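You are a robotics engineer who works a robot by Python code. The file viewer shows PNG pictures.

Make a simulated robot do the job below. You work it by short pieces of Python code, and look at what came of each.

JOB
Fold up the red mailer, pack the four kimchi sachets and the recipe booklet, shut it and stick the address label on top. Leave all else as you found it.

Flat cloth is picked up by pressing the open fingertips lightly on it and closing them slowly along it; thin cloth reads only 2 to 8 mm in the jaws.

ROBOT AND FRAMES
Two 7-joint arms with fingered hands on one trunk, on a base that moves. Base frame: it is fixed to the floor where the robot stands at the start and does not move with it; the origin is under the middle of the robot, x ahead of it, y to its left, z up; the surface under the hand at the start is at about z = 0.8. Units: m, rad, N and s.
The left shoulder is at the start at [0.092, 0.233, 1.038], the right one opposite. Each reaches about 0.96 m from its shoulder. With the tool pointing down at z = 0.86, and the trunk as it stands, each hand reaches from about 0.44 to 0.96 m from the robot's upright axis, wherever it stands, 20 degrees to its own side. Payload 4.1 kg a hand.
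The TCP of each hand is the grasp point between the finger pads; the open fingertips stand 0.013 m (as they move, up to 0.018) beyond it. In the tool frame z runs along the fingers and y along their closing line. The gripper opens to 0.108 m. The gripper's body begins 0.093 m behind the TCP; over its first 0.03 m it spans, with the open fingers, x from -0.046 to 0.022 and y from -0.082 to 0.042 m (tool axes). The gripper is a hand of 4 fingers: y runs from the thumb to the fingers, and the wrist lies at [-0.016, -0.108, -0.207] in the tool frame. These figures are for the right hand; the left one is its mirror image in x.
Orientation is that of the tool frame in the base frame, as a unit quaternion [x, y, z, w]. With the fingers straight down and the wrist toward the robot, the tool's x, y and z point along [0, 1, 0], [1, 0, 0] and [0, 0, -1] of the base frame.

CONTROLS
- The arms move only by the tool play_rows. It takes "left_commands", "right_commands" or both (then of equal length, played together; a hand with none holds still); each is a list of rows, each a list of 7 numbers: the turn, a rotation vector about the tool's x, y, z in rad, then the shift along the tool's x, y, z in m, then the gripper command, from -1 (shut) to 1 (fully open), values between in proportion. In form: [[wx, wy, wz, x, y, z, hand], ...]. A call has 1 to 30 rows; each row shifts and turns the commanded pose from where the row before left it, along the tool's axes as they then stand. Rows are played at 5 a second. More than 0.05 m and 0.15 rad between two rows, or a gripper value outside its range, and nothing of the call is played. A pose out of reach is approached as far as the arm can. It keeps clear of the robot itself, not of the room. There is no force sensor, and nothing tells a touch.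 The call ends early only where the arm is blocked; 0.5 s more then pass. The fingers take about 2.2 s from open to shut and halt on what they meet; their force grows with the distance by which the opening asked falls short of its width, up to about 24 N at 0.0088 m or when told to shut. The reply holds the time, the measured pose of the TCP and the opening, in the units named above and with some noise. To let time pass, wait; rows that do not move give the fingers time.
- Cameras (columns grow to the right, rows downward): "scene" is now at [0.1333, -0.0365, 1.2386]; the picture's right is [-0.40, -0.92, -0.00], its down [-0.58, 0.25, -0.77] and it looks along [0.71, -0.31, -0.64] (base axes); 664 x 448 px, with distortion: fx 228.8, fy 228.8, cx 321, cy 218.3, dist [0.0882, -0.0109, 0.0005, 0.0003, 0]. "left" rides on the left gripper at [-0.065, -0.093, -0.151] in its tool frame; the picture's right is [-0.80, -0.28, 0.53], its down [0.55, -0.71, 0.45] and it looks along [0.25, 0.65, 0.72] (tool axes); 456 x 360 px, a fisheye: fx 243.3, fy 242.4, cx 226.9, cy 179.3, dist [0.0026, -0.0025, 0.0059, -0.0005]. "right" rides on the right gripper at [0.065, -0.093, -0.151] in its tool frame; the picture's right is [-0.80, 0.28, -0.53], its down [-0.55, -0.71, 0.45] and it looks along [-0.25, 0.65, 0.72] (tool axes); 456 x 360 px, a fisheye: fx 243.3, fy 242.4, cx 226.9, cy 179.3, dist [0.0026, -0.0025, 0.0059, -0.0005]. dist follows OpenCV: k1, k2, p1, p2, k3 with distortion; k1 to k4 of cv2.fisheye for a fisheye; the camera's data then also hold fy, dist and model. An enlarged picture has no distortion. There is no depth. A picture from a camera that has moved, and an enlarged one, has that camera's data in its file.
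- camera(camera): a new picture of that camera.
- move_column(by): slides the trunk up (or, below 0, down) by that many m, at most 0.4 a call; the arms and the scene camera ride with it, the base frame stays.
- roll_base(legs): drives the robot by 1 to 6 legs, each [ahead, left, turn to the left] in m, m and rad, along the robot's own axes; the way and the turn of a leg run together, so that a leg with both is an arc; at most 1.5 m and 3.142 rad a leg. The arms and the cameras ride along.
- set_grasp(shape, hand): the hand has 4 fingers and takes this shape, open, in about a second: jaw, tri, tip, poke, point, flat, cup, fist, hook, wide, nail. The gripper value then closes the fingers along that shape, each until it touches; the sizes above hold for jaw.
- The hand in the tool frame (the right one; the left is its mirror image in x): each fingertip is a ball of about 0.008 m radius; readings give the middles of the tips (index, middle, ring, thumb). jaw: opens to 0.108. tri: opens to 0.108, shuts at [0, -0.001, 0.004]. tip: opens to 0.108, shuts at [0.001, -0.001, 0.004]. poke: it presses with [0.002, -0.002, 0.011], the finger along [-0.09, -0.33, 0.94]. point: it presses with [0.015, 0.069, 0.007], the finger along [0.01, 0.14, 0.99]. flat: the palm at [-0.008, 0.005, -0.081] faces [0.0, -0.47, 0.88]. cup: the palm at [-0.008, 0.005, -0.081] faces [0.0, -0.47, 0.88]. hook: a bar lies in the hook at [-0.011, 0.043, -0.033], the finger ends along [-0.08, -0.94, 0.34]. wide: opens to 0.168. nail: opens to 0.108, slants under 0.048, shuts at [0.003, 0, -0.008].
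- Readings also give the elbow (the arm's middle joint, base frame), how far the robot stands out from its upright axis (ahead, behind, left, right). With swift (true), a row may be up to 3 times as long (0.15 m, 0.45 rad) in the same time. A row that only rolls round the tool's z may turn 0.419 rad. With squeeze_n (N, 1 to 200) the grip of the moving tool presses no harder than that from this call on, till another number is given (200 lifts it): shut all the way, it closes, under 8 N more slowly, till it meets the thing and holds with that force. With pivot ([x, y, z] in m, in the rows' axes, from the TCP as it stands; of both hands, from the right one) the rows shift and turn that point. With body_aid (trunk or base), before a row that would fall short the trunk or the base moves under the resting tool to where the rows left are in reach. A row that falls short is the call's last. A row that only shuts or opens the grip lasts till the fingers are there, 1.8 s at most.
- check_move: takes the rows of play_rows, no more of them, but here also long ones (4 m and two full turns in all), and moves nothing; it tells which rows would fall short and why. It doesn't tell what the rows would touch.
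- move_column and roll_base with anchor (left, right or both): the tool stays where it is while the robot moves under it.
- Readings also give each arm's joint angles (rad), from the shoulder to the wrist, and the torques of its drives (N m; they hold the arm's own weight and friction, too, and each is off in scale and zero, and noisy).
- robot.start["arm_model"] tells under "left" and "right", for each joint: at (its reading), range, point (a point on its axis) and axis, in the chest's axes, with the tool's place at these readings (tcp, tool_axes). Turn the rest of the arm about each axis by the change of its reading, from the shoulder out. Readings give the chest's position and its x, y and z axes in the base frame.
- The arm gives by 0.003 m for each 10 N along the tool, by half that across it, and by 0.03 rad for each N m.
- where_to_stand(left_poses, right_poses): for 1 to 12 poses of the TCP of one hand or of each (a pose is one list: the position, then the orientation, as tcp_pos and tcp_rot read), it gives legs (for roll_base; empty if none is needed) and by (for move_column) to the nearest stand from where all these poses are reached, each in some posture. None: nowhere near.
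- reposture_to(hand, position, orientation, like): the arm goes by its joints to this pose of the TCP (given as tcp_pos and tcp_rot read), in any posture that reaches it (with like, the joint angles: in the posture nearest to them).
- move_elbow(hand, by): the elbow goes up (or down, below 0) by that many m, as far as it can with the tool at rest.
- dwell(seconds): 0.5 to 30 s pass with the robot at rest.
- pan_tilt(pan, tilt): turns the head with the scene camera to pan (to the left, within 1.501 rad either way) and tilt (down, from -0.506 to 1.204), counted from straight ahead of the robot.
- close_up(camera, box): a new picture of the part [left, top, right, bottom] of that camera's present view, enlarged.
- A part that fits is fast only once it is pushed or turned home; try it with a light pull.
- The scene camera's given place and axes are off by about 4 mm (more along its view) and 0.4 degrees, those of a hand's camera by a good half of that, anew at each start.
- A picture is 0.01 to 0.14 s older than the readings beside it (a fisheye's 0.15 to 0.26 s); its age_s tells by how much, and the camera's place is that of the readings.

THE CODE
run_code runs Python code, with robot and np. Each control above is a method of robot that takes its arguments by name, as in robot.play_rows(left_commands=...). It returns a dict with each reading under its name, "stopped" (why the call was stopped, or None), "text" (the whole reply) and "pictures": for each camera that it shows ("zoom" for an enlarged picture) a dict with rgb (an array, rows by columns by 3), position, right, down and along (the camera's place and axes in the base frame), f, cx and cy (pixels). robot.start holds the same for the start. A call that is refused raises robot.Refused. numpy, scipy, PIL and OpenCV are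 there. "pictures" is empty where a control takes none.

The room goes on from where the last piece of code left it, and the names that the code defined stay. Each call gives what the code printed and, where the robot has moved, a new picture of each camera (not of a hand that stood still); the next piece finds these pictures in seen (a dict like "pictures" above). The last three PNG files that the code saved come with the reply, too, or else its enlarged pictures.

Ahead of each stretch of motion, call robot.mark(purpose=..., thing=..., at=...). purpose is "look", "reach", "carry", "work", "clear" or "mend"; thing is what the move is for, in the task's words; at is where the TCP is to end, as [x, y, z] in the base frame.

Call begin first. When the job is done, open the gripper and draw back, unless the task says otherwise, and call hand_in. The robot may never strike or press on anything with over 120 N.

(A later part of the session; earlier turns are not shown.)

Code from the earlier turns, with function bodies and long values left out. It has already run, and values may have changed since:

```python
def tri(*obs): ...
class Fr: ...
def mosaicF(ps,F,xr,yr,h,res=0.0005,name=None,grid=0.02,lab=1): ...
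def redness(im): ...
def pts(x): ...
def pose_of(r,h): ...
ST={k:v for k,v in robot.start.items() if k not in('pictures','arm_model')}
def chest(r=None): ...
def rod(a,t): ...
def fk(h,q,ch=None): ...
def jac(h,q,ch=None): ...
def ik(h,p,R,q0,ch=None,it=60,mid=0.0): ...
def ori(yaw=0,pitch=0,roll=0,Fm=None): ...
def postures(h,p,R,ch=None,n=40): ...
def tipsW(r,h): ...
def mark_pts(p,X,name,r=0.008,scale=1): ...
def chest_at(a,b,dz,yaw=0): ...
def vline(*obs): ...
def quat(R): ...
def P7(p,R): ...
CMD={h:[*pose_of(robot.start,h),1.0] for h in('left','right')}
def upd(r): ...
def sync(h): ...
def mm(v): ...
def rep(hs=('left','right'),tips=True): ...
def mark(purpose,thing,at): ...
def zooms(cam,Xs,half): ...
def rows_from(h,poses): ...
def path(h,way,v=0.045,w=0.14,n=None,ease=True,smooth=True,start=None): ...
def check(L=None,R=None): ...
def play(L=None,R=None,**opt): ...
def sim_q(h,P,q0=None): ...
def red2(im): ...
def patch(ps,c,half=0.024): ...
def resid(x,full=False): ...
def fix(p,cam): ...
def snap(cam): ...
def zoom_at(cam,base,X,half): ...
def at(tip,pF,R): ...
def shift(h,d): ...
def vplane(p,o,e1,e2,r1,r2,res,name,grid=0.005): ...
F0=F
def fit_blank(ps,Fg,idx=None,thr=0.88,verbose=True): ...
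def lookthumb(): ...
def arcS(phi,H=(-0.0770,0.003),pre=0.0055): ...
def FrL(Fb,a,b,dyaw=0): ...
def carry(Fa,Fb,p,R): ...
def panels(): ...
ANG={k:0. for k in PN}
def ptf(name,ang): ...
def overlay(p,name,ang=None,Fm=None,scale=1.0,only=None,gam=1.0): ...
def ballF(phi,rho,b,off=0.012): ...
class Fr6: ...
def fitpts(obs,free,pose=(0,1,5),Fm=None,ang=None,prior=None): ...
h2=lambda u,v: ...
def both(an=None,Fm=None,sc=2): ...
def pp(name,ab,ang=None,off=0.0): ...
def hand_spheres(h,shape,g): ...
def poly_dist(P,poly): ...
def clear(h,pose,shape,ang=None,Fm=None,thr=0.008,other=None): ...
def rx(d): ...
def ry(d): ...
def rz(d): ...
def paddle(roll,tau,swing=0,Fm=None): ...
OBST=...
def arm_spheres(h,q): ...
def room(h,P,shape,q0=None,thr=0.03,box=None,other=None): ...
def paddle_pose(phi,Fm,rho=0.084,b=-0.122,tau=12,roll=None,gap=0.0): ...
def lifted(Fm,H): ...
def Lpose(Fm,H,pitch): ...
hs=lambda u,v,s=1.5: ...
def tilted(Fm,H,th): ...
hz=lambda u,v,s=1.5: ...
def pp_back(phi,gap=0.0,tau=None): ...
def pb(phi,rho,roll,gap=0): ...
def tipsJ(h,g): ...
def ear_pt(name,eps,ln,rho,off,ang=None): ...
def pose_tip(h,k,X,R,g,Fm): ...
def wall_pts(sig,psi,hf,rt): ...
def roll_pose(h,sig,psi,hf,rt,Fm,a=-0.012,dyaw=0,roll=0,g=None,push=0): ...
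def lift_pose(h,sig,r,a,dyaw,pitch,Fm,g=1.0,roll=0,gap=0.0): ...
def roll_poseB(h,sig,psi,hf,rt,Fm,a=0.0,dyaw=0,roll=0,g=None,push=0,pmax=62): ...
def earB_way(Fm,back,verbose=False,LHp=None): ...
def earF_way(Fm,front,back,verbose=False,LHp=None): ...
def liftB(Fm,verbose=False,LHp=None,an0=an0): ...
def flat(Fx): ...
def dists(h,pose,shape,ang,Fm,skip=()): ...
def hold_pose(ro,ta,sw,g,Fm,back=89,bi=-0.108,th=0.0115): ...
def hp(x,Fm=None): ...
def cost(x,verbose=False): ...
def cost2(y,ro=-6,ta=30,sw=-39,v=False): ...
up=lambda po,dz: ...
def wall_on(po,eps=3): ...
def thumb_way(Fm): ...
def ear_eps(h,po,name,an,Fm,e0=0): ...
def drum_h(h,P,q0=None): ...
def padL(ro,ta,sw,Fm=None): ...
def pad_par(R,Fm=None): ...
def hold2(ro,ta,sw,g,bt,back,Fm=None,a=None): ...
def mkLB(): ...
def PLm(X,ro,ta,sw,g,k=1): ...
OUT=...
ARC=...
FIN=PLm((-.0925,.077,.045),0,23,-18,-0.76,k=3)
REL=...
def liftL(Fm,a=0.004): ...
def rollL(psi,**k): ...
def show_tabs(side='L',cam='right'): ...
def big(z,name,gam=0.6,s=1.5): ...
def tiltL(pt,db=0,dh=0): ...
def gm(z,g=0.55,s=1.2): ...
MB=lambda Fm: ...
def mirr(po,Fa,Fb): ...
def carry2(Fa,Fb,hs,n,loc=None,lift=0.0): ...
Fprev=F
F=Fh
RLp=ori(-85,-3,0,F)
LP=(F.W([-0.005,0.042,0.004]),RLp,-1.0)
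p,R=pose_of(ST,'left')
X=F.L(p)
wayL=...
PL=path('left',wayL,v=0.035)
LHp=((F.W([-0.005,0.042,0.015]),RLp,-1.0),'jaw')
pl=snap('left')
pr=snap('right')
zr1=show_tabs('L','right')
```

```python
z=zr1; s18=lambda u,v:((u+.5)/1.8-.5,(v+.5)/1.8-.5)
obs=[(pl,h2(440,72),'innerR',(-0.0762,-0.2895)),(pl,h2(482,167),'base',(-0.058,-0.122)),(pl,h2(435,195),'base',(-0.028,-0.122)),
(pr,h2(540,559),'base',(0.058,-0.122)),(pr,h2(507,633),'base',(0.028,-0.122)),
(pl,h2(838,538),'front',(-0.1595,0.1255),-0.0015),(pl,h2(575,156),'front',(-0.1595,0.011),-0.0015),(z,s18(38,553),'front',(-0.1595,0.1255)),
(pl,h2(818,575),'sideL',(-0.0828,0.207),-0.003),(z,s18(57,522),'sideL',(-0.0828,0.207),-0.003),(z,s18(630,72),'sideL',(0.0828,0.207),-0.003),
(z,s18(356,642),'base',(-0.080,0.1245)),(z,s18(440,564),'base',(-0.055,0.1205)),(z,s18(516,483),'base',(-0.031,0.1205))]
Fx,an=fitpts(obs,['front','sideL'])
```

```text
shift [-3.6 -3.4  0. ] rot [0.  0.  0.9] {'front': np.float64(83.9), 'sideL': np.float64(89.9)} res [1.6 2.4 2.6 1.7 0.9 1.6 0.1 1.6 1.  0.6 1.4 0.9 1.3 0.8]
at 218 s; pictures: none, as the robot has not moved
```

```python
Fold=F; F=flat(Fx); ANG['front']=84; ANG['sideL']=90
p,R=pose_of(ST,'right'); print(mm(F.L(p)),pad_par(R))
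X=F.L(p)
PR=lambda X,ro,ta,sw,g,k=1: pose_tip('right',k,np.array(X),paddle(ro,ta,sw,F),g,F)
T=lambda X,ro,ta,sw,g:(F.W(X),paddle(ro,ta,sw,F),g)
mO=[mirr(po,Fprev,F) for po in OUT]; mA=[mirr(po,Fprev,F) for po in ARC]; mF=mirr(FIN,Fprev,F); mR=[mirr(po,Fprev,F) for po in REL]
rel0=(p+[0,0,0.001],R,-0.35)
wayO=[T([0.068,-0.115,0.044],-7,28,-14,-0.2),T([0.058,-0.165,0.050],-4,27,-20,0.0),T([0.005,-0.215,0.053],1,25,-27,0.1),mO[2],mO[3],mO[4]]
PO=path('right',wayO,start=rel0)
for po in [rel0]+PO: print(mm(F.L(po[0])),round(po[2],2),clear('right',po,'jaw',{'earBR':88,'back':85},F,0.012,other=LHp))
q=room('right',PO,'jaw',thr=0.04,box={'earBR':88}); print(drum_h('right',PO))
PA=path('right',mA+[mF],v=0.022,start=PO[-1]); e=-10
for po in PA:
    e=ear_eps('right',po,'earFR',{'earBR':88},F,e) or e
    print(mm(F.L(po[0])),round(po[2],2),e,clear('right',po,'jaw',{'earBR':88,'earFR':e},F,0.008,other=LHp))
q=room('right',PA,'jaw',q0=q,thr=0.04,box={'earBR':88,'earFR':90}); print(drum_h('right',PA,q))
check(R=[rel0]+PO+PA)
```

```text
[ 75.8 -88.2  42.3] [ -9.4  28.7 -15.4]
[ 75.8 -88.2  43.3] -0.35 ['indextip-back 4', 'thumb-earBR -14', 'palm-dustR -3']
[  69.5 -109.    43.8] -0.23 ['indextip-back 1', 'thumb-earBR -10']
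[  62.2 -148.4   48. ] -0.07 ['indextip-back 5', 'indextip-earBR 5']
[  47.7 -182.3   51.3] 0.03 []
[  15.7 -209.5   52.9] 0.08 []
[ -19.9 -224.1   52.7] 0.1 []
[ -59.4 -230.3   51.7] 0.11 ['thumbtip-earFR 11']
[-104.  -229.9   49.2] 0.19 []
[-148.  -228.7   45.6] 0.27 []
[-176.2 -226.6   42.4] 0.35 []
[-189.8 -193.7   40.3] 0.45 ['ringtip-table 11']
[-192.4 -170.7   39.5] 0.5 ['ringtip-table 11']
right rows 11 ik err 0.0001 q [-0.22  0.4  -0.9   2.22 -0.87 -0.74  2.21] {'table': (0.02, 'ring', 0)}
[66, 67, 999, 999, 999, 999, 999, 999, 999, 999, 999]
[-180.6 -170.6   39.7] 0.52 -10.0 []
[-159.4 -169.6   40.3] 0.55 -7.0 ['mid-earFR 2']
[-137.9 -166.9   41.3] 0.55 8.0 ['mid-earFR -0']
[-118.  -161.5   42.6] 0.55 35.0 ['indextip-earFR 1']
[-100.2 -148.4   43.9] 0.55 62.0 ['indextip-earFR 1']
[ -88.4 -131.2   44.8] 0.55 86.0 ['indextip-earFR -0']
[ -82.7 -110.5   45.8] 0.54 110.0 ['indextip-earFR -0']
[-82.  -89.4  47.8] 0.42 134.0 ['indextip-earFR 0']
[-81.2 -76.   48.9] -0.2 158.0 ['thumb-front 7', 'indextip-earFR 2']
[-78.5 -74.4  45.9] -0.76 158.0 ['thumbtip-front -3', 'midtip-earFR -9']
right rows 10 ik err 0.0000 q [ 0.31  0.48 -0.92  2.01 -0.21 -0.71  2.12] {'table': (0.017, 'ring', 9)}
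[999, 999, 999, 999, 999, 999, 999, 999, 999, 999]
check: every row is in reach
right fingertips at the last pose, as now bent (base frame): [[0.376, 0.001, 0.853], [0.371, -0.006, 0.837], [0.366, -0.014, 0.822], [0.355, 0.001, 0.849]]
at 218 s; pictures: scene
```

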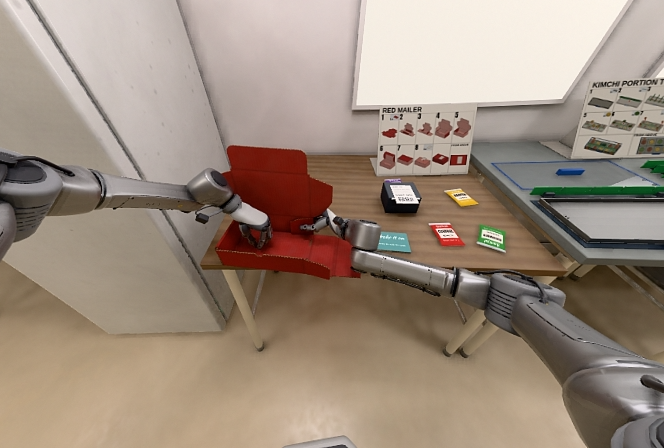

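```python
wayO=[T([0.073,-0.115,0.044],-7,28,-17,-0.2),T([0.062,-0.165,0.050],-4,27,-21,0.0),T([0.005,-0.218,0.053],1,25,-27,0.1),(mO[2][0]+F.R@[0,-0.004,0],mO[2][1],0.1),mO[3],mO[4]]
rel0=(p+[0,0,0.0005],R,-0.35)
mark('clear','red mailer',wayO[1][0])
r=play(R=[(rel0[0],R,-1.0),rel0])
print(ST['right_opening'])
if ST['right_opening']>0.028:
    PO=path('right',wayO)
    mark('reach','red mailer right front ear',PO[-1][0])
    r=play(R=PO)
rep()
ANG['earBR']=88
ps=snap('scene'); pl=snap('left'); pr=snap('right')
overlay(pl,'b',None,F,2); overlay(pr,'c',None,F,2); overlay(zoom_at('scene',ps,F.W([0,-0.08,0.06]),85),'a',None,F,1.5)
```

```text
0.0348
left tcp [ 0.3 44.  14.5] meas-cmd [ 1.1 -1.4 10.5] rot err [-0.004 -0.     0.001] open 0.0000 jaw
   tips tool [[-9.3, 2.1, 4.2], [11.2, -2.0, 0.9], [27.2, 3.7, -0.7], [-2.0, -2.8, 3.0]] 
   tips F [[-8.8, 41.5, 10.2], [11.4, 46.8, 13.7], [27.7, 42.2, 15.0], [-1.9, 46.8, 11.6]]
   q [ 1.51  0.76 -2.07  1.14 -0.31  0.88  1.37] tau [11.61, 3.69, -2.38, -0.59, -2.02, -0.84, -0.3] elbow [-0.28  0.23  0.38]
right tcp [-191.8 -174.1   42.1] meas-cmd [ 0.6 -3.4  2.6] rot err [0.    0.004 0.001] open 0.0843 jaw
   tips tool [[9.2, 47.9, 4.6], [-10.1, 48.2, 3.8], [-28.9, 48.3, 0.3], [-6.8, -48.1, 3.4]] 
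   tips F [[-144.6, -180.3, 54.0], [-144.8, -188.5, 36.5], [-146.1, -198.9, 20.5], [-236.6, -160.0, 29.4]]
   q [-0.21  0.41 -0.91  2.24 -0.86 -0.75  2.21] tau [3.07, 0.77, 2.65, 10.8, -1.02, 0.58, -0.16] elbow [-0.51 -0.61 -0.  ]
t 223.8
at 224 s; pictures: scene, right, b.png, c.png, a.png
```

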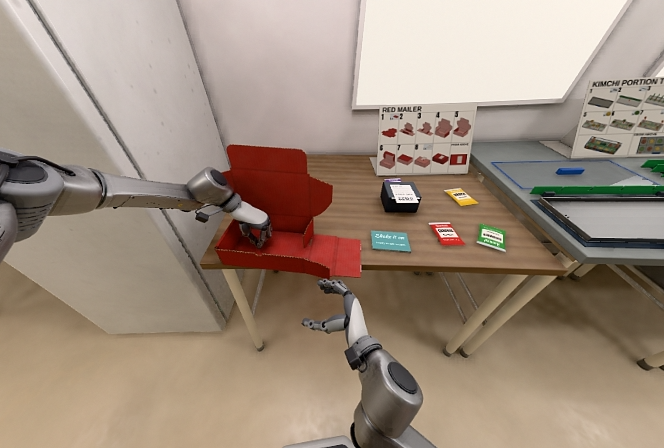

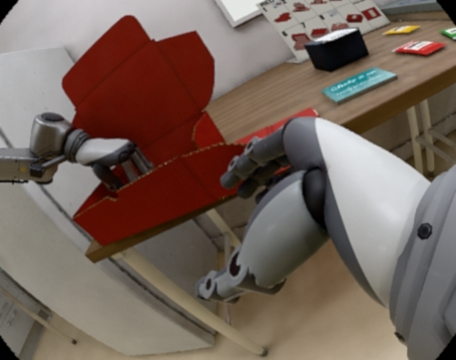

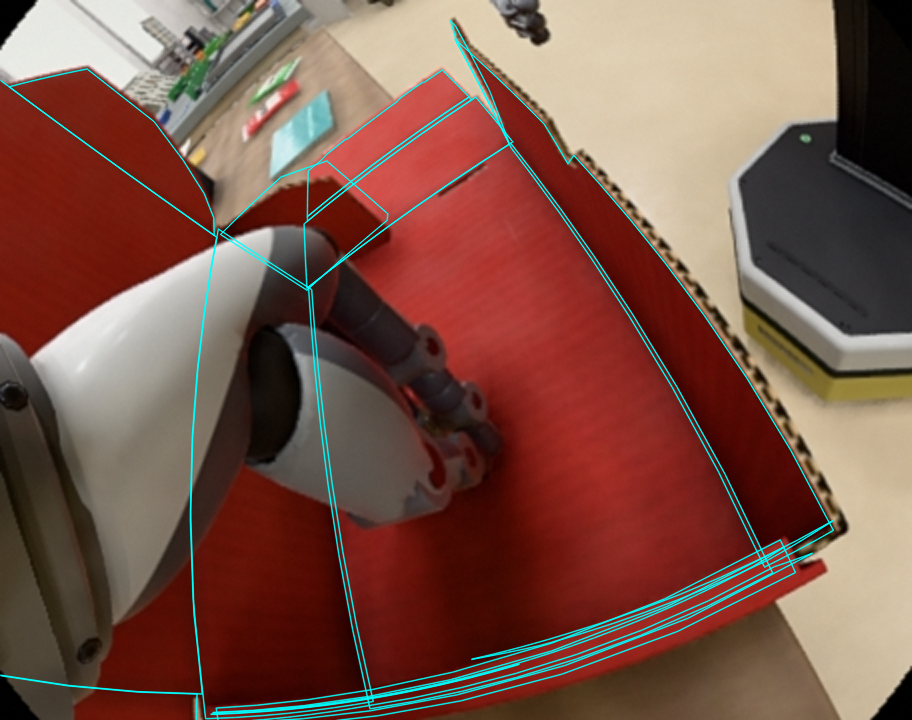

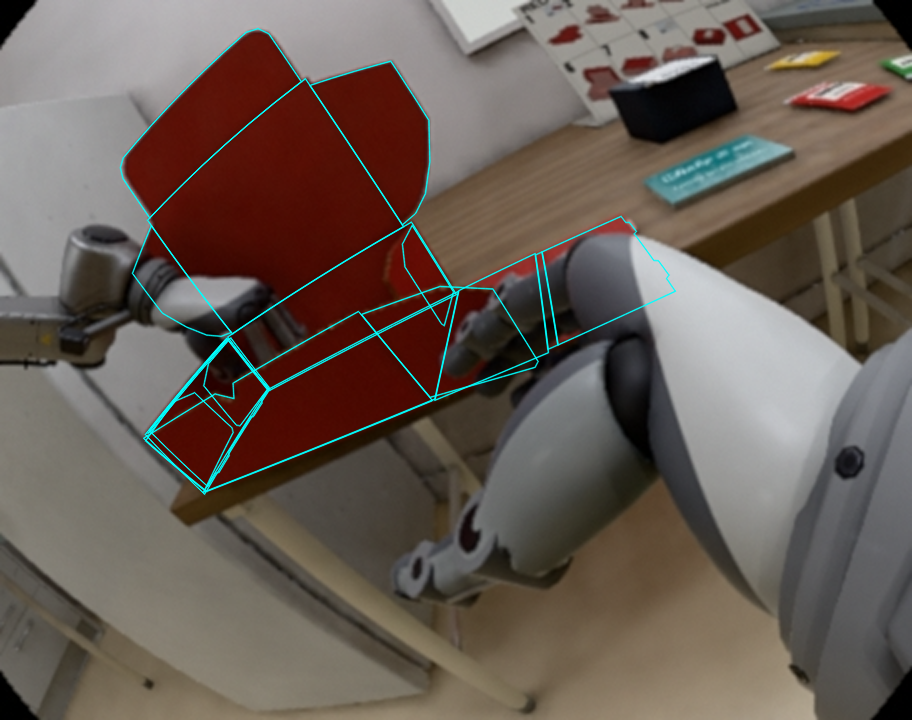

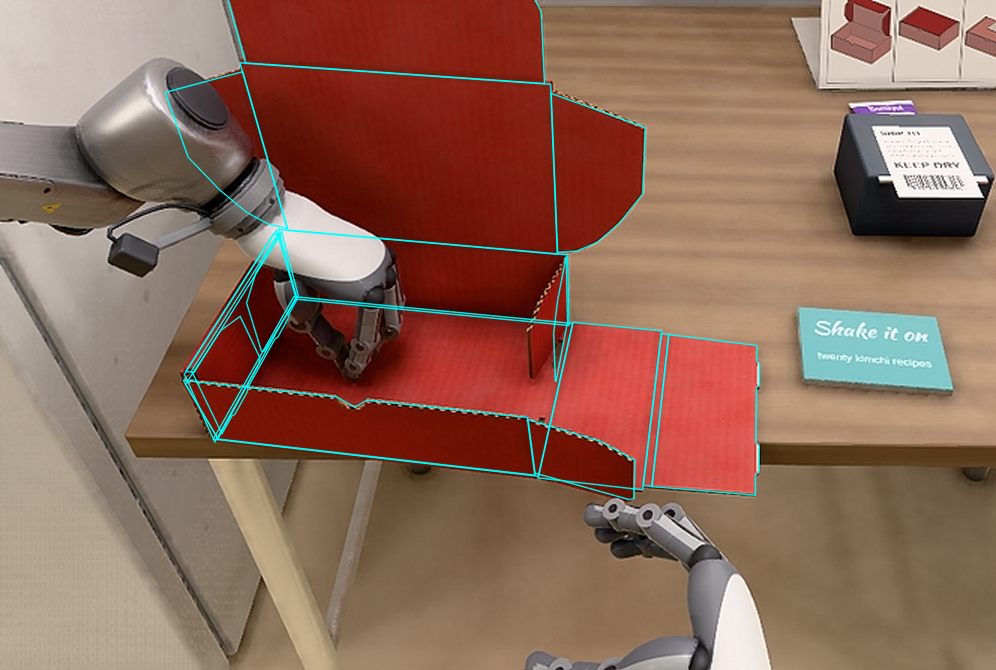

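```python
ANG['earBR']=104
sync('right')
PA=path('right',mA+[mF],v=0.022)
mark('work','red mailer right front ear',PA[-1][0])
r=play(R=PA)
rep()
ps=snap('scene'); pl=snap('left'); pr=snap('right')
an={'earFR':158}
overlay(pl,'b',an,F,2); overlay(pr,'c',an,F,2); overlay(zoom_at('scene',ps,F.W([0,-0.08,0.06]),85),'a',an,F,1.5)
```

```text
left tcp [ 0.4 44.1 14.5] meas-cmd [ 1.1 -1.3 10.5] rot err [-0.004 -0.     0.001] open 0.0000 jaw
   tips tool [[-9.3, 2.1, 4.2], [11.2, -2.0, 0.9], [27.2, 3.7, -0.7], [-2.0, -2.8, 3.0]] 
   tips F [[-8.7, 41.6, 10.2], [11.4, 47.0, 13.7], [27.8, 42.3, 15.0], [-1.8, 46.9, 11.6]]
   q [ 1.51  0.76 -2.07  1.14 -0.31  0.88  1.37] tau [11.4, 2.26, -2.45, -1.04, -1.99, -0.91, -0.18] elbow [-0.28  0.23  0.38]
right tcp [-79.8 -73.   43.5] meas-cmd [-1.4  1.4 -2.4] rot err [0.001 0.001 0.005] open 0.0494 jaw
   tips tool [[9.0, 31.9, 4.4], [-9.6, 32.6, 4.3], [-28.6, 29.8, 0.1], [-1.9, -30.1, 1.9]] 
   tips F [[-47.8, -65.6, 49.5], [-47.4, -72.9, 32.4], [-50.6, -84.2, 16.6], [-110.0, -71.9, 41.6]]
   q [ 0.31  0.47 -0.92  2.03 -0.2  -0.72  2.1 ] tau [13.48, 2.01, 6.07, 10.01, -1.01, 0.7, -0.18] elbow [-0.31 -0.57  0.03]
t 226.3
at 228 s; pictures: scene, right, b.png, c.png, a.png
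```

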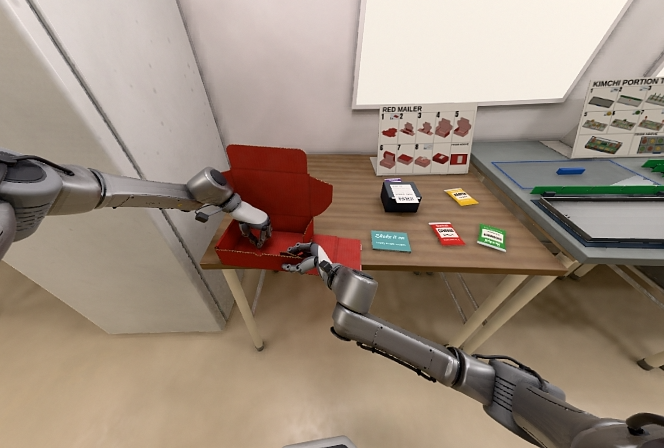

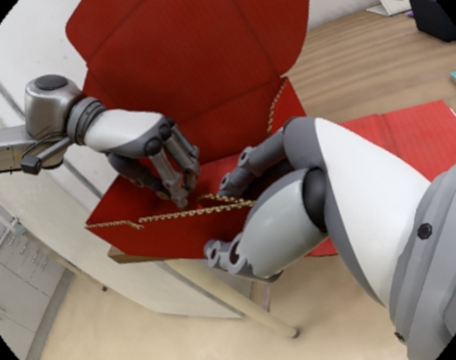

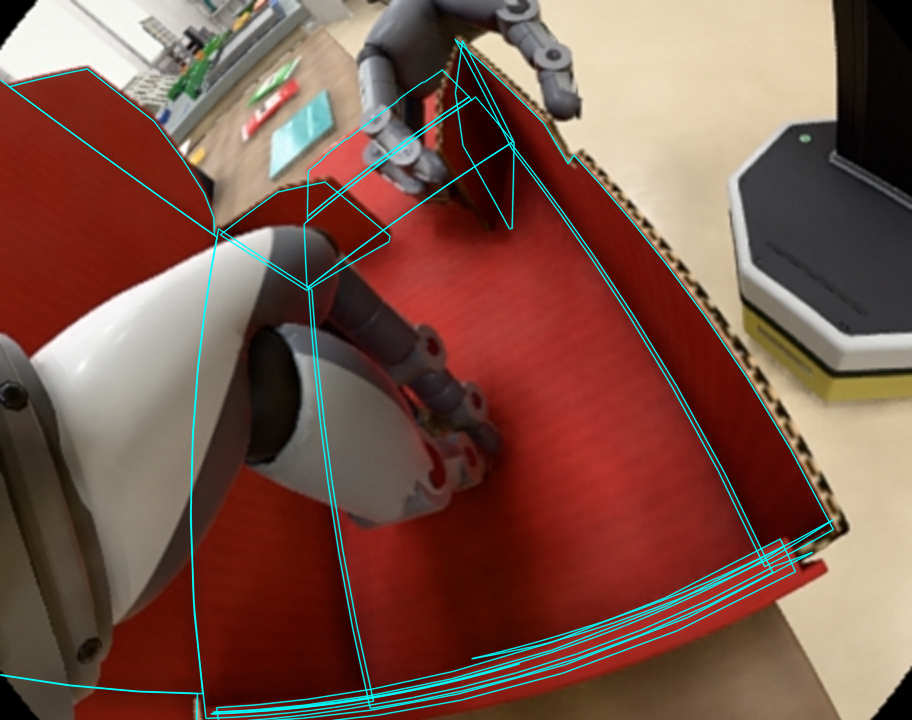

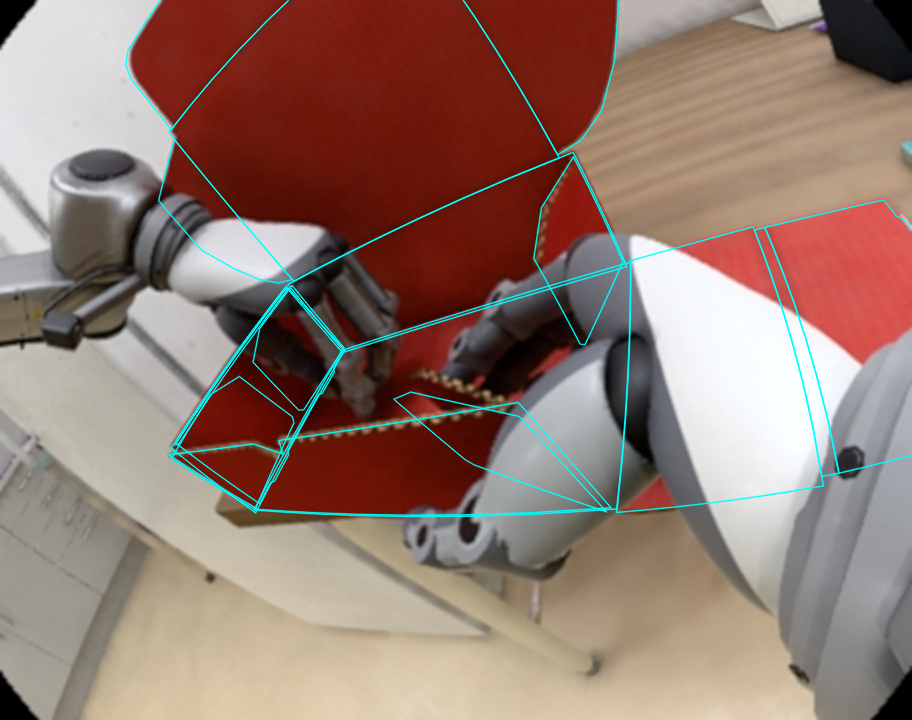

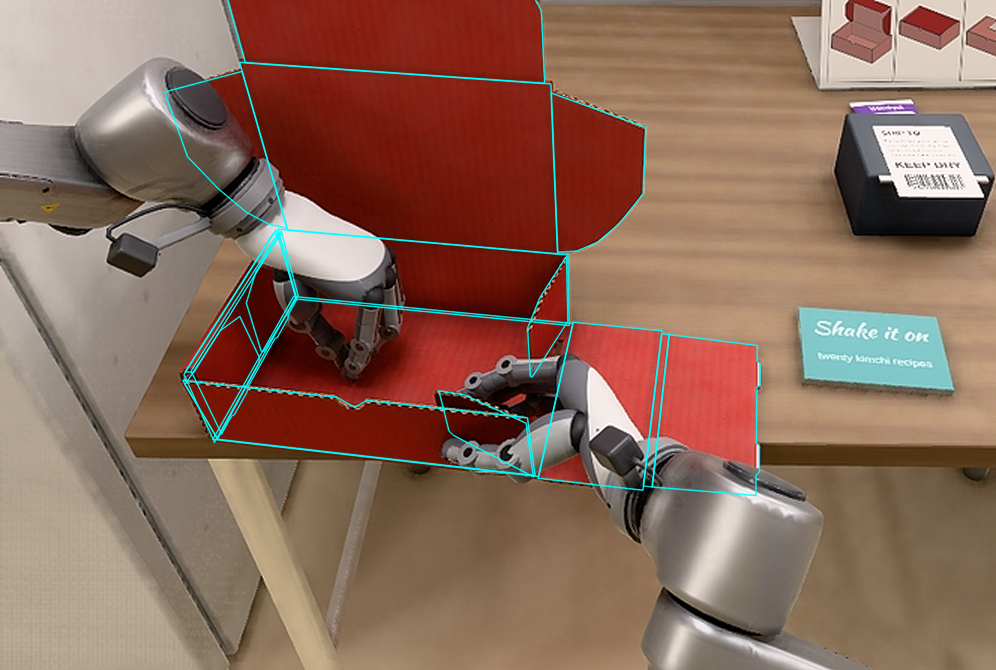

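```python
r=robot.camera(camera='left'); print([k for k in r.keys()])
pl=snap('left'); pr=snap('right'); ps=snap('scene')
overlay(pl,'b',an,F,2,only=['earFR','front','earBR']); overlay(pr,'c',an,F,2,only=['earFR','front','earBR']); overlay(zoom_at('scene',ps,F.W([-0.04,-0.1,0.05]),40),'a',an,F,1.5,only=['earFR','front','earBR'],gam=0.7)
```

```text
['stopped', 'text', 'taken', 'pictures']
at 228 s; pictures: b.png, c.png, a.png
```

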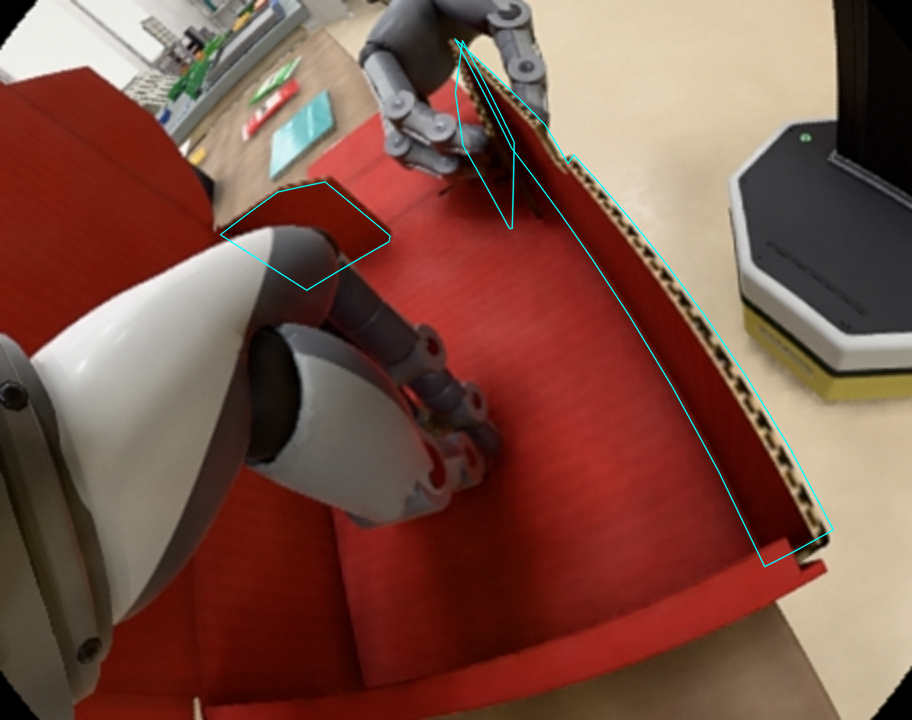

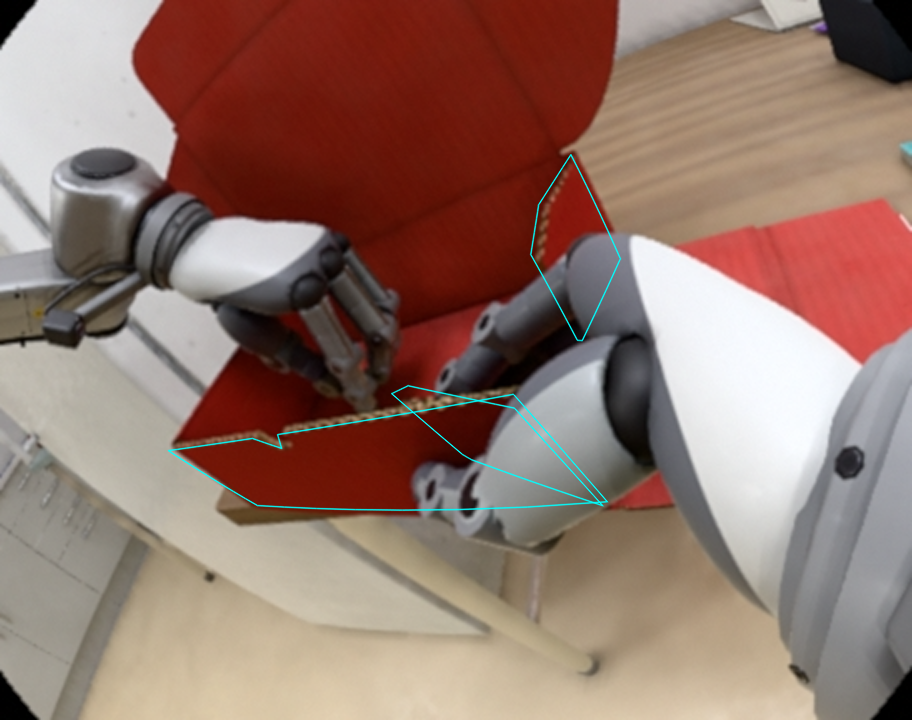

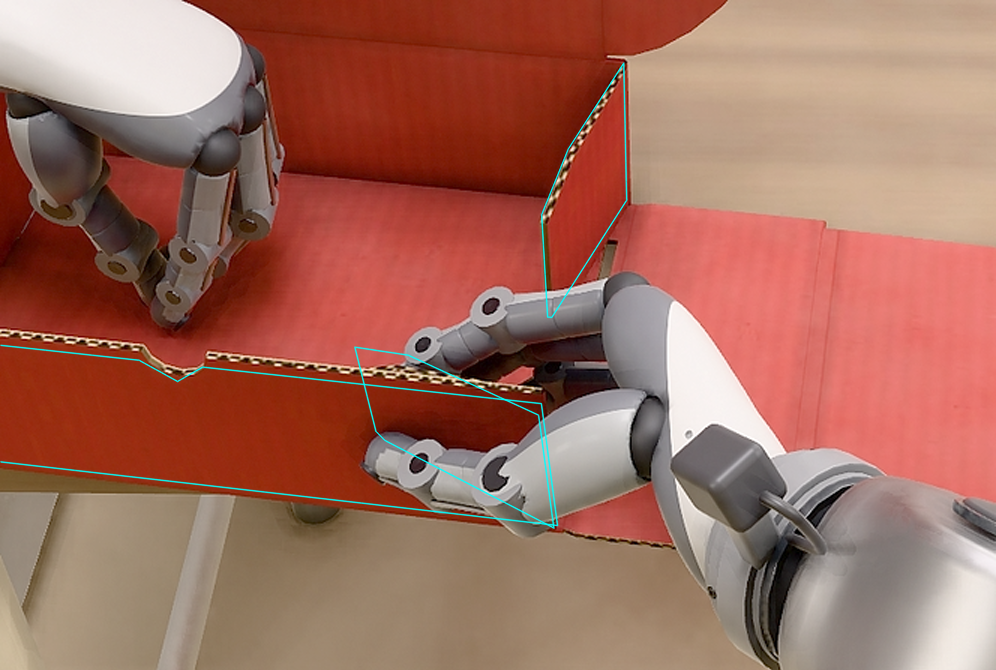

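```python
an0={'earFR':90,'earBR':90,'front':85}
LB=liftB(F,verbose=True,LHp=LHp,an0=an0)
for po in LB: print(mm(F.L(po[0])),pad_par(po[1]),round(po[2],2))
wayR=mR+[T([-0.105,-0.215,0.052],0,20,-27,0.4),T([-0.165,-0.258,0.030],0,16,-30,0.8),T([-0.172,-0.266,-0.018],0,14,-30,1.0),T([-0.150,-0.266,-0.028],0,14,-30,1.0),LB[0]]
P1=path('right',mR,v=0.022,ease=False); P2=path('right',wayR[4:],v=0.035,start=P1[-1])
for po in P1+P2: print(mm(F.L(po[0])),round(po[2],2),[x for x in clear('right',po,'jaw',{'earFR':104},F,0.012) if 'table' not in x])
def table_gap(h,P):
    out=[]
    for p,R,g in P:
        C,r,tag=hand_spheres(h,'jaw',g); X=F0.L(p+C@R.T); lo,hi=np.array(OBST['table'][0]),np.array(OBST['table'][1])
        d=np.linalg.norm(np.maximum(0,np.maximum(lo-X,X-hi)),axis=1)-r; out.append(round(d.min()*1000))
    return out
print(table_gap('right',P1+P2))
q=room('right',P1+P2,'jaw',thr=0.04)
P3=path('right',LB[1:],v=0.03,start=P2[-1]); print(table_gap('right',P3)); q=room('right',P3,'jaw',q0=q,thr=0.04)
SQ=lambda g,h,b=-0.014,pt=12: pose_tip('left',3,np.array([-0.004,b,h]),ori(-90,pt,0,F),g,F)
for g in (-0.1,0.1,0.4,0.8):
    po=SQ(g,0.012); print(g,mm(F.L(po[0])),mm(F.L(po[0]+tipsJ('left',g)@po[1].T)).tolist(),clear('left',po,'jaw',{'earFR':104,'earBR':104} if g<0.5 else {'earFR':85,'earBR':85},F,0.01))
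room('left',[SQ(0,0.012),SQ(0.8,0.012)],'jaw',box={})
check(R=P1+P2+P3)
```

```text
L 0 [-124.8 -269.2  -30.3] thumb [-184.5 -258.7  -40.2] []
L 0 [-124.8 -269.2  -21.3] thumb [-184.5 -258.7  -31.2] ['index-innerR -1']
L 15 [-123.3 -267.1   16.1] thumb [-182.8 -258.8    3.2] ['index-innerR -1']
L 32 [-105.3 -260.2   41.6] thumb [-160.6 -261.    14.9] ['indextip-innerR -0']
L 50 [ -68.  -245.7   60.4] thumb [-107.3 -260.1   18.1] ['indextip-innerR 0']
L 70 [ -24.3 -213.    81.1] thumb [ -39.4 -235.4   32.4] ['indextip-innerR -0']
L 88 [  -1.8 -170.7   94. ] thumb [   2.  -193.2   47.1] ['indextip-innerR 0']
[-124.8 -269.2  -30.3] [  0.  14. -30.] 1.0
[-124.8 -269.2  -21.3] [  0.  14. -30.] 1.0
[-123.3 -267.1   16.1] [ -3.  16. -29.] 1.0
[-105.3 -260.2   41.6] [-18.  20. -26.] 1.0
[ -68.  -245.7   60.4] [-42.  24. -22.] 0.93
[ -24.3 -213.    81.1] [-68.  27. -20.] 0.78
[  -1.8 -170.7   94. ] [-88.  28. -20.] 0.65
[-65.3 -87.5  47.8] -0.28 ['ringtip-base 11', 'thumb-front -6', 'mid-earFR -10']
[ -63.6 -106.3   48.4] -0.13 ['ringtip-base 12', 'thumb-front -2', 'midtip-earFR -9']
[ -64.2 -125.5   48.7] -0.09 ['thumbtip-front 0', 'indextip-earFR -2']
[ -65.2 -144.6   49.4] -0.05 ['thumbtip-front 10', 'thumbtip-earFR 10']
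[ -66.5 -163.6   50.4] 0.0 []
[ -76.7 -180.2   51.4] 0.12 []
[ -97.7 -207.4   52. ] 0.33 []
[-124.6 -230.7   49.5] 0.52 []
[-155.4 -250.9   38.5] 0.7 []
[-168.2 -261.5   18. ] 0.86 []
[-172. -266.  -18.] 1.0 []
[-140.3 -266.7  -29.4] 1.0 ['index-innerR 9']
[-124.8 -269.2  -30.3] 1.0 ['index-innerR 7']
[14, 15, 15, 16, 17, 18, 23, 39, 61, 65, 65, 33, 19]
right rows 13 ik err 0.0000 q [-0.31  0.49 -0.51  1.98 -0.5  -0.08  2.16] {'table': (0.019, 'mid', 12)}
[18, 20, 17, 27, 41, 53, 65, 54, 36, 24, 24, 29, 35, 38]
right rows 14 ik err 0.0000 q [ 0.4   0.55 -0.49  1.42 -0.67  0.87  1.44] {'table': (-0.025, 'drum', 11)}
-0.1 [ -6.6 -45.2  21.2] [[-15.6, -77.1, 23.9], [3.4, -77.6, 24.0], [21.4, -76.8, 27.9], [-4.0, -14.0, 12.0]] ['thumbtip-base 0', 'mid-earBR 9', 'thumbtip-table 3']
0.1 [ -7.4 -50.3  22.2] [[-16.4, -87.4, 26.0], [2.6, -88.0, 26.1], [20.6, -87.1, 30.1], [-4.0, -14.0, 12.0]] ['thumbtip-base 0', 'mid-earFR 7', 'mid-earBR 3', 'thumbtip-table 3']
0.4 [ -8.6 -57.9  23.7] [[-17.6, -102.9, 29.2], [1.4, -103.6, 29.3], [19.4, -102.7, 33.2], [-4.0, -14.0, 12.0]] ['thumbtip-base 0', 'indextip-earFR -4', 'ring-earBR -5', 'thumbtip-table 3']
0.8 [-10.2 -68.1  25.7] [[-19.2, -123.5, 33.3], [-0.2, -124.3, 33.5], [17.8, -123.5, 37.4], [-4.0, -14.0, 12.0]] ['thumbtip-base 0', 'indextip-earFR -2', 'mid-earBR -2', 'thumbtip-table 3']
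left rows 2 ik err 0.0002 q [ 1.42  0.69 -1.91  1.21 -0.2   0.85  1.29] {'table': (0.021, 'thumb', 0)}
check: every row is in reach
right fingertips at the last pose, as now bent (base frame): [[0.405, -0.1, 0.902], [0.423, -0.105, 0.902], [0.439, -0.112, 0.903], [0.408, -0.115, 0.882]]
at 228 s; pictures: scene, right
```

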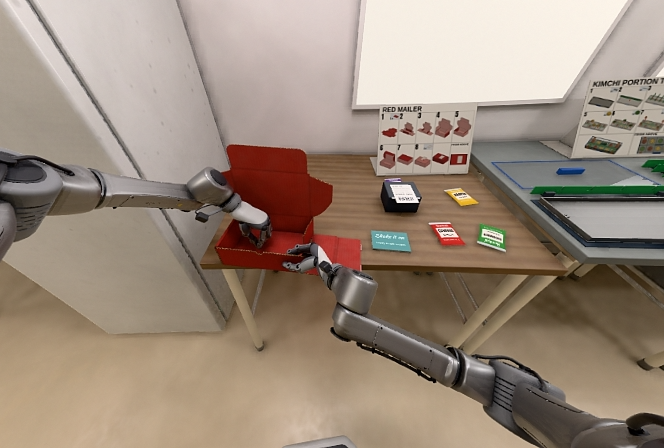

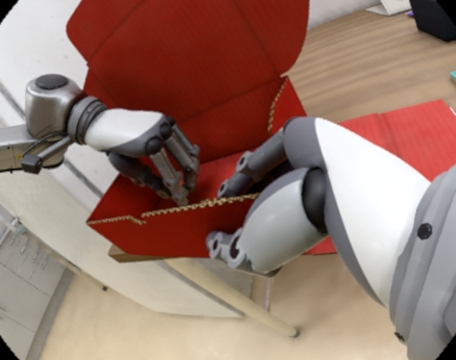

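```python
def liftR(Fm,tab,verbose=False):
    way=[]
    for sig,r,a,ro,ta,sw,gap,g in tab:
        f,_=wall_pts(sig,0,r,0); sg=np.radians(sig); f=f+gap*np.array([-np.sin(sg),-np.cos(sg)])
        R=paddle(ro,ta,sw,Fm); po=pose_tip('right',0,np.array([a,-(0.1285-f[0]),f[1]]),R,g,Fm); way.append(po)
        if verbose: print('L',sig,mm(Fm.L(po[0])),'thumb',mm(Fm.L(po[0]+R@tipsJ('right',po[2])[3])),[x for x in clear('right',po,'jaw',{**an0,'sideR':sig},Fm,0.008,other=LHp) if 'table' not in x])
    return way
tab=((0,.145,-.064,0,14,-30,.012,1),(0,.145,-.064,0,14,-30,.003,1),(15,.143,-.063,-3,16,-29,0,1),(32,.141,-.05,-15,22,-27,0,1),(50,.139,-.035,-36,30,-24,0,.9),(70,.138,-.018,-62,38,-21,0,.75),(88,.137,-.009,-88,45,-20,0,.6))
LB=liftR(F,tab,True)
q=room('right',P1+P2,'jaw',thr=0.04)
P3=path('right',LB[1:],v=0.03,start=P2[-1]); print(table_gap('right',P3)); print(drum_h('right',P3,q)); q3=room('right',P3,'jaw',q0=q,thr=0.04)
rollR=lambda psi,**k: roll_poseB('right',90,psi,np.interp(psi,[30,120],[.04,.035]),np.interp(psi,[30,90,150],[.052,.047,.044]),F,a=0.0,**{'pmax':45,**k})
for psi in (0,30,60,90,120,135,150,165):
    po=rollR(psi); Rl=F.R.T@po[1]
    print(psi,mm(F.L(po[0])),'pitch %.0f'%np.degrees(np.arcsin(Rl[2,1])),round(po[2],2),'thumb',mm(F.L(po[0]+po[1]@tipsJ('right',po[2])[3])),clear('right',po,'jaw',{'sideR':90,'rimR':psi/2,'innerR':psi/2,'earFR':90,'earBR':90},F,0.004,other=LHp))
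P4=path('right',[rollR(s) for s in (0,30,60,90,120,150)],v=0.02,start=P3[-1]); print(drum_h('right',P4,q3)); q4=room('right',P4,'jaw',q0=q3,thr=0.04,box={'sideR':90})
check(R=P1+P2+P3+P4)
```

```text
L 0 [-124.8 -269.2  -30.3] thumb [-184.5 -258.7  -40.2] ['index-innerR 7']
L 0 [-124.8 -269.2  -21.3] thumb [-184.5 -258.7  -31.2] ['index-innerR -1']
L 15 [-123.3 -267.1   16.1] thumb [-182.8 -258.8    3.2] ['index-innerR -1']
L 32 [-106.6 -259.1   44.2] thumb [-163.1 -258.7   19.9] ['indextip-innerR -0']
L 50 [ -77.  -245.9   65.8] thumb [-120.2 -260.3   28.5] ['indextip-innerR 0']
L 70 [ -35.6 -219.2   88.6] thumb [ -55.9 -248.1   46.6] ['indextip-innerR -0']
L 88 [  -1.8 -181.4  105.1] thumb [   1.9 -215.8   67.6] ['indextip-innerR 0']
right rows 13 ik err 0.0000 q [-0.31  0.49 -0.51  1.98 -0.5  -0.08  2.16] {'table': (0.019, 'mid', 12)}
[18, 19, 18, 30, 44, 57, 69, 67, 54, 45, 41, 44, 50, 56, 59]
[999, 999, 999, 999, 999, 999, 999, 999, 999, 999, 999, 999, 39, 52, 58]
right rows 15 ik err 0.0002 q [ 0.57  0.83 -0.73  1.57 -0.73  0.67  1.67] {'table': (0.018, 'mid', 0)}
0 [  -0.5 -175.8  106.8] pitch 45 0.52 thumb [   4.6 -208.6   70.9] ['indextip-innerR 1']
30 [  -0.5 -147.5  103.9] pitch 45 0.56 thumb [   4.7 -181.    67.3] ['indextip-innerR 1']
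60 [  -0.5 -123.6   88.5] pitch 45 0.47 thumb [   4.4 -155.3   53.5] ['indextip-innerR 0']
90 [  -0.5 -110.3   69.2] pitch 43 0.26 thumb [   3.5 -139.3   39.2] ['thumbtip-earBR 4', 'thumbtip-sideR 0', 'indextip-innerR 0']
120 [  -0.5 -110.1   56.3] pitch 29 -0.03 thumb [   2.4 -138.9   37.7] ['thumbtip-earBR 3', 'thumbtip-sideR -0', 'midtip-innerR 0']
135 [  -0.5 -112.3   51. ] pitch 22 -0.21 thumb [   1.6 -138.7   37.7] ['thumbtip-earBR 3', 'thumbtip-sideR -0', 'midtip-innerR 0']
150 [  -0.5 -115.6   46.5] pitch 15 -0.41 thumb [   0.9 -138.5   37.7] ['thumbtip-earBR 3', 'thumbtip-sideR -1', 'indextip-innerR 0']
165 [  -0.5 -119.7   42.7] pitch 7 -0.61 thumb [   0.  -138.2   37.7] ['thumbtip-earBR 4', 'thumbtip-sideR -1', 'indextip-innerR 0']
[61, 58, 51, 39, 35, 61, 88, 115, 127]
right rows 9 ik err 0.0002 q [ 1.1   0.82 -1.3   1.45 -1.08  0.58  2.23] {'table': (0.035, 'drum', 4)}
check: every row is in reach
right fingertips at the last pose, as now bent (base frame): [[0.421, -0.044, 0.845], [0.438, -0.047, 0.845], [0.455, -0.052, 0.848], [0.422, -0.068, 0.841]]
at 228 s; pictures: scene
```

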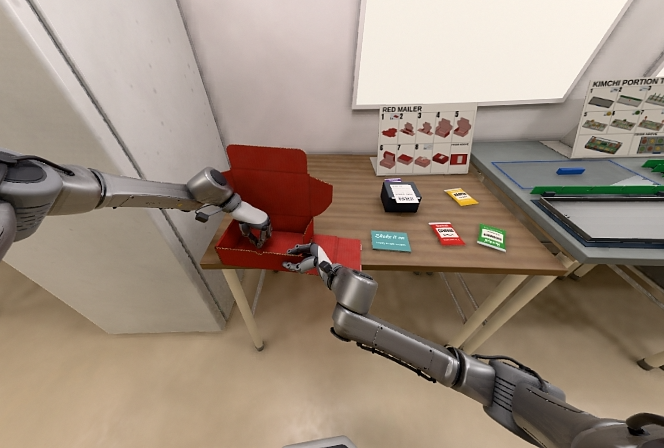

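```python
g0=(CMD['right'][0],CMD['right'][1],-0.35)
mark('clear','red mailer',F.W([-0.07,-0.165,0.05]))
r=play(R=[g0]); print(ST['right_opening'])
wayR=[T([-0.073,-0.098,0.048],0.8,23,-21,-0.25),T([-0.071,-0.125,0.049],0.8,23,-23,-0.15),T([-0.072,-0.165,0.051],0.7,22,-25,0.0),T([-0.105,-0.215,0.052],0,20,-27,0.4),T([-0.165,-0.258,0.030],0,16,-30,0.8),T([-0.172,-0.266,-0.018],0,14,-30,1.0),T([-0.150,-0.266,-0.030],0,14,-30,1.0),up(LB[0],-0.002)]
P1=path('right',wayR[:3],v=0.025,ease=False); P2=path('right',wayR[3:],v=0.033,start=P1[-1]); PRr=P1+P2
pL,RL=pose_of(ST,'left')
wayL=[(pL+[0,0,0.012],RL,-0.95),SQ(-0.55,0.026,b=0.016,pt=5),SQ(-0.15,0.024,b=-0.010,pt=12),SQ(-0.1,0.020,b=-0.014,pt=12)]
PLl=path('left',wayL,v=0.02)
hold=[tuple(CMD['left'])]*(len(PRr)-len(PLl)); print(len(PRr),len(PLl))
assert ST['right_opening']>0.028 and len(hold)>=5
mark('reach','red mailer right side wall',PRr[-1][0])
r=play(L=hold+PLl,R=PRr)
rep()
ps=snap('scene'); pl=snap('left'); pr=snap('right')
an={'earFR':100}
overlay(pl,'b',an,F,2); overlay(pr,'c',an,F,2); overlay(zoom_at('scene',ps,F.W([-0.02,-0.14,0.03]),55),'a',an,F,1.5,gam=0.7)
```

```text
0.0367
13 7
left tcp [ -4.7 -45.5  30.4] meas-cmd [ 1.9 -0.4  1.2] rot err [-0.004  0.001 -0.001] open 0.0452 jaw
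   tips tool [[-9.1, 31.7, 3.8], [10.1, 32.3, 3.4], [27.4, 31.7, 0.5], [3.1, -31.8, 2.8]] 
   tips F [[-13.8, -77.3, 33.4], [5.4, -77.8, 33.9], [22.7, -76.6, 36.7], [-1.6, -15.1, 20.9]]
   q [ 1.43  0.72 -1.93  1.2  -0.18  0.89  1.25] tau [24.47, 6.22, 6.82, -0.37, 0.98, 0.23, 0.12] elbow [-0.28  0.22  0.35]
right tcp [-122.3 -268.8  -35.2] meas-cmd [ 2.5  0.4 -2.9] rot err [ 0.006 -0.006  0.002] open 0.1053 jaw
   tips tool [[8.6, 61.1, 4.0], [-9.1, 62.2, 4.0], [-27.6, 61.7, -0.5], [-7.6, -60.9, 1.9]] 
   tips F [[-61.4, -272.8, -25.5], [-60.4, -277.4, -42.6], [-61.7, -286.1, -59.4], [-182.1, -258.9, -45.4]]
   q [-0.32  0.48 -0.52  1.98 -0.45 -0.08  2.1 ] tau [2.05, 4.14, 4.32, 10.73, -0.69, 0.68, -0.2] elbow [-0.54 -0.65  0.02]
t 233.7
at 234 s; pictures: scene, right, left, b.png, c.png, a.png
```

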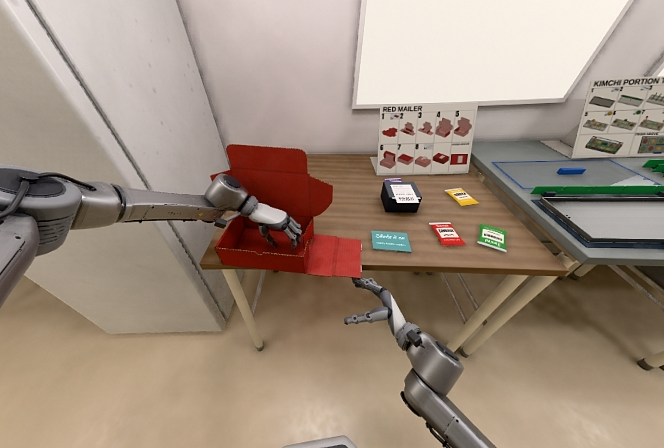

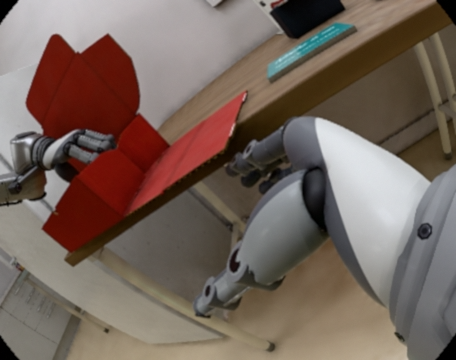

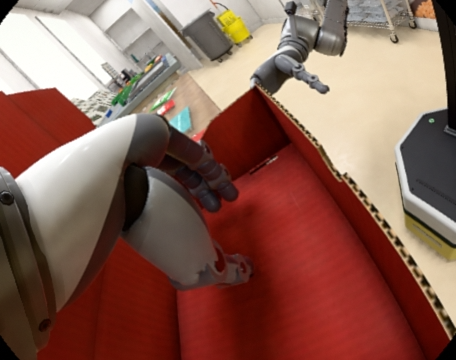

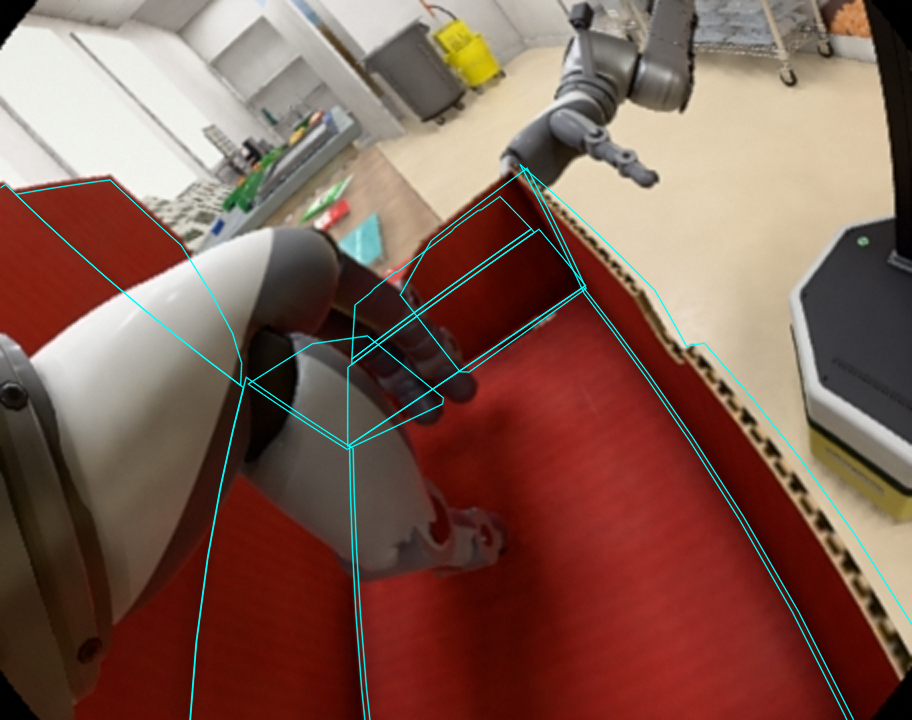

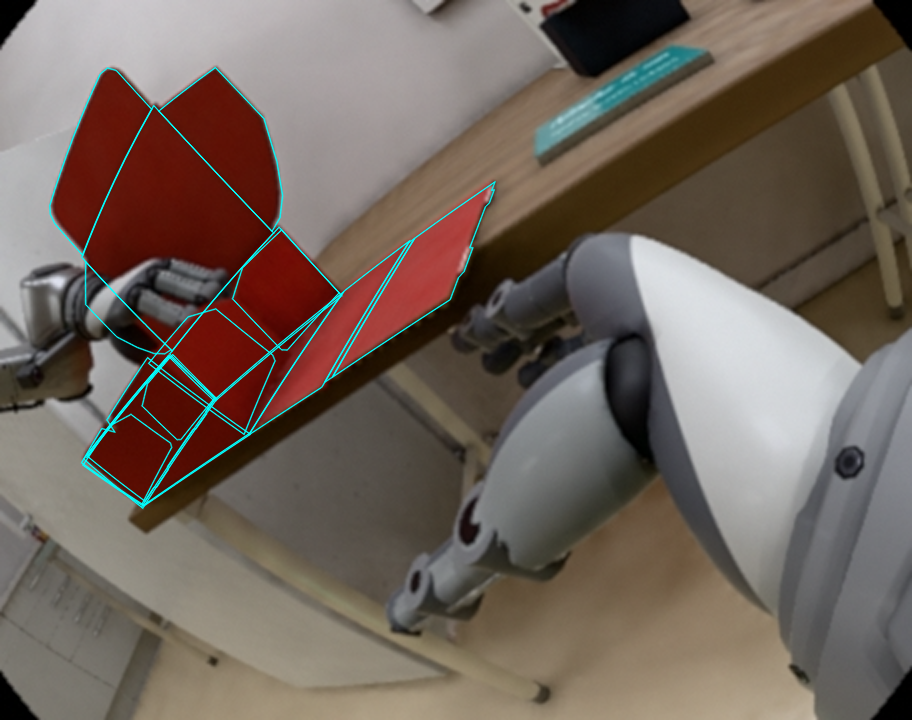

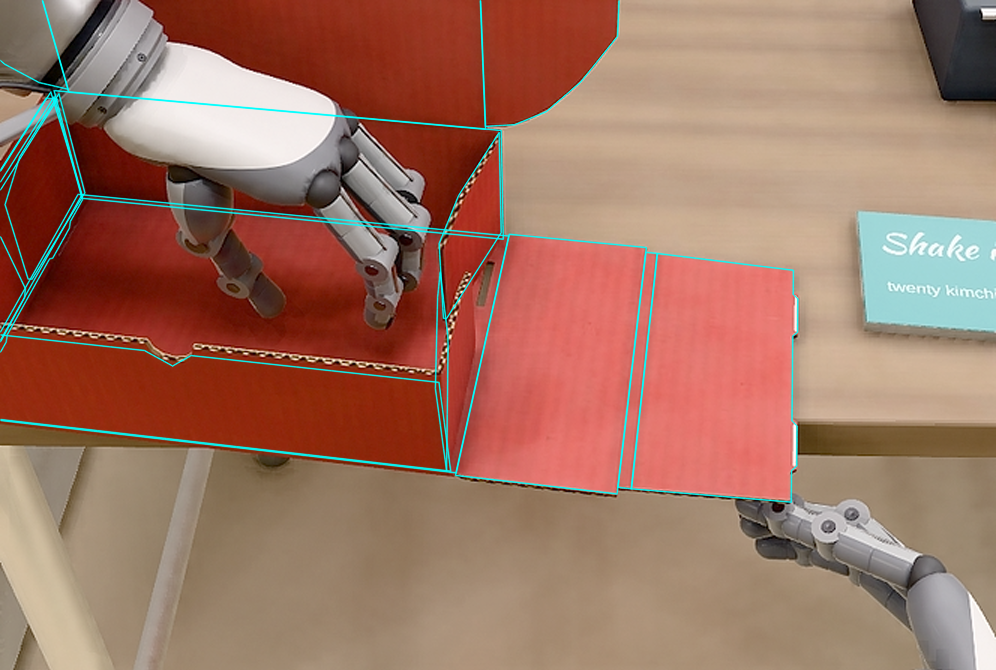

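```python
ANG['earFR']=88; ANG['front']=88
sync('left')
SQ=lambda g,h,b=-0.014,pt=12,a=0.002: pose_tip('left',3,np.array([a,b,h]),ori(-90,pt,0,F),g,F)
PLl=[SQ(0.05,0.012),SQ(0.2,0.007),SQ(0.35,0.007),SQ(0.5,0.007),SQ(0.65,0.007),SQ(0.77,0.007),SQ(0.77,0.007)]
mark('work','red mailer right back ear',PLl[-1][0])
r=play(L=PLl)
rep(('left',))
ps=snap('scene'); pl=snap('left')
an={'earBR':86}
overlay(pl,'b',an,F,2); overlay(zoom_at('scene',ps,F.W([-0.0,-0.1,0.03]),40),'a',an,F,1.5,gam=0.7,only=['earBR','earFR','sideR','innerR'])
```

```text
left tcp [ -4.9 -69.7  23.7] meas-cmd [-0.8 -2.4  3.2] rot err [ 0.02  -0.     0.001] open 0.0982 jaw
   tips tool [[-9.4, 56.3, 4.7], [8.5, 55.4, 5.6], [28.4, 55.5, -0.2], [5.7, -52.9, 4.3]] 
   tips F [[-14.4, -125.9, 29.7], [3.5, -125.2, 28.6], [23.4, -124.2, 34.4], [0.8, -18.6, 9.5]]
   q [ 1.44  0.68 -1.94  1.2  -0.19  0.85  1.29] tau [19.23, 6.46, 1.8, -1.93, -0.54, -0.6, -0.16] elbow [-0.26  0.21  0.35]
t 235.5
at 235 s; pictures: scene, left, b.png, a.png
```

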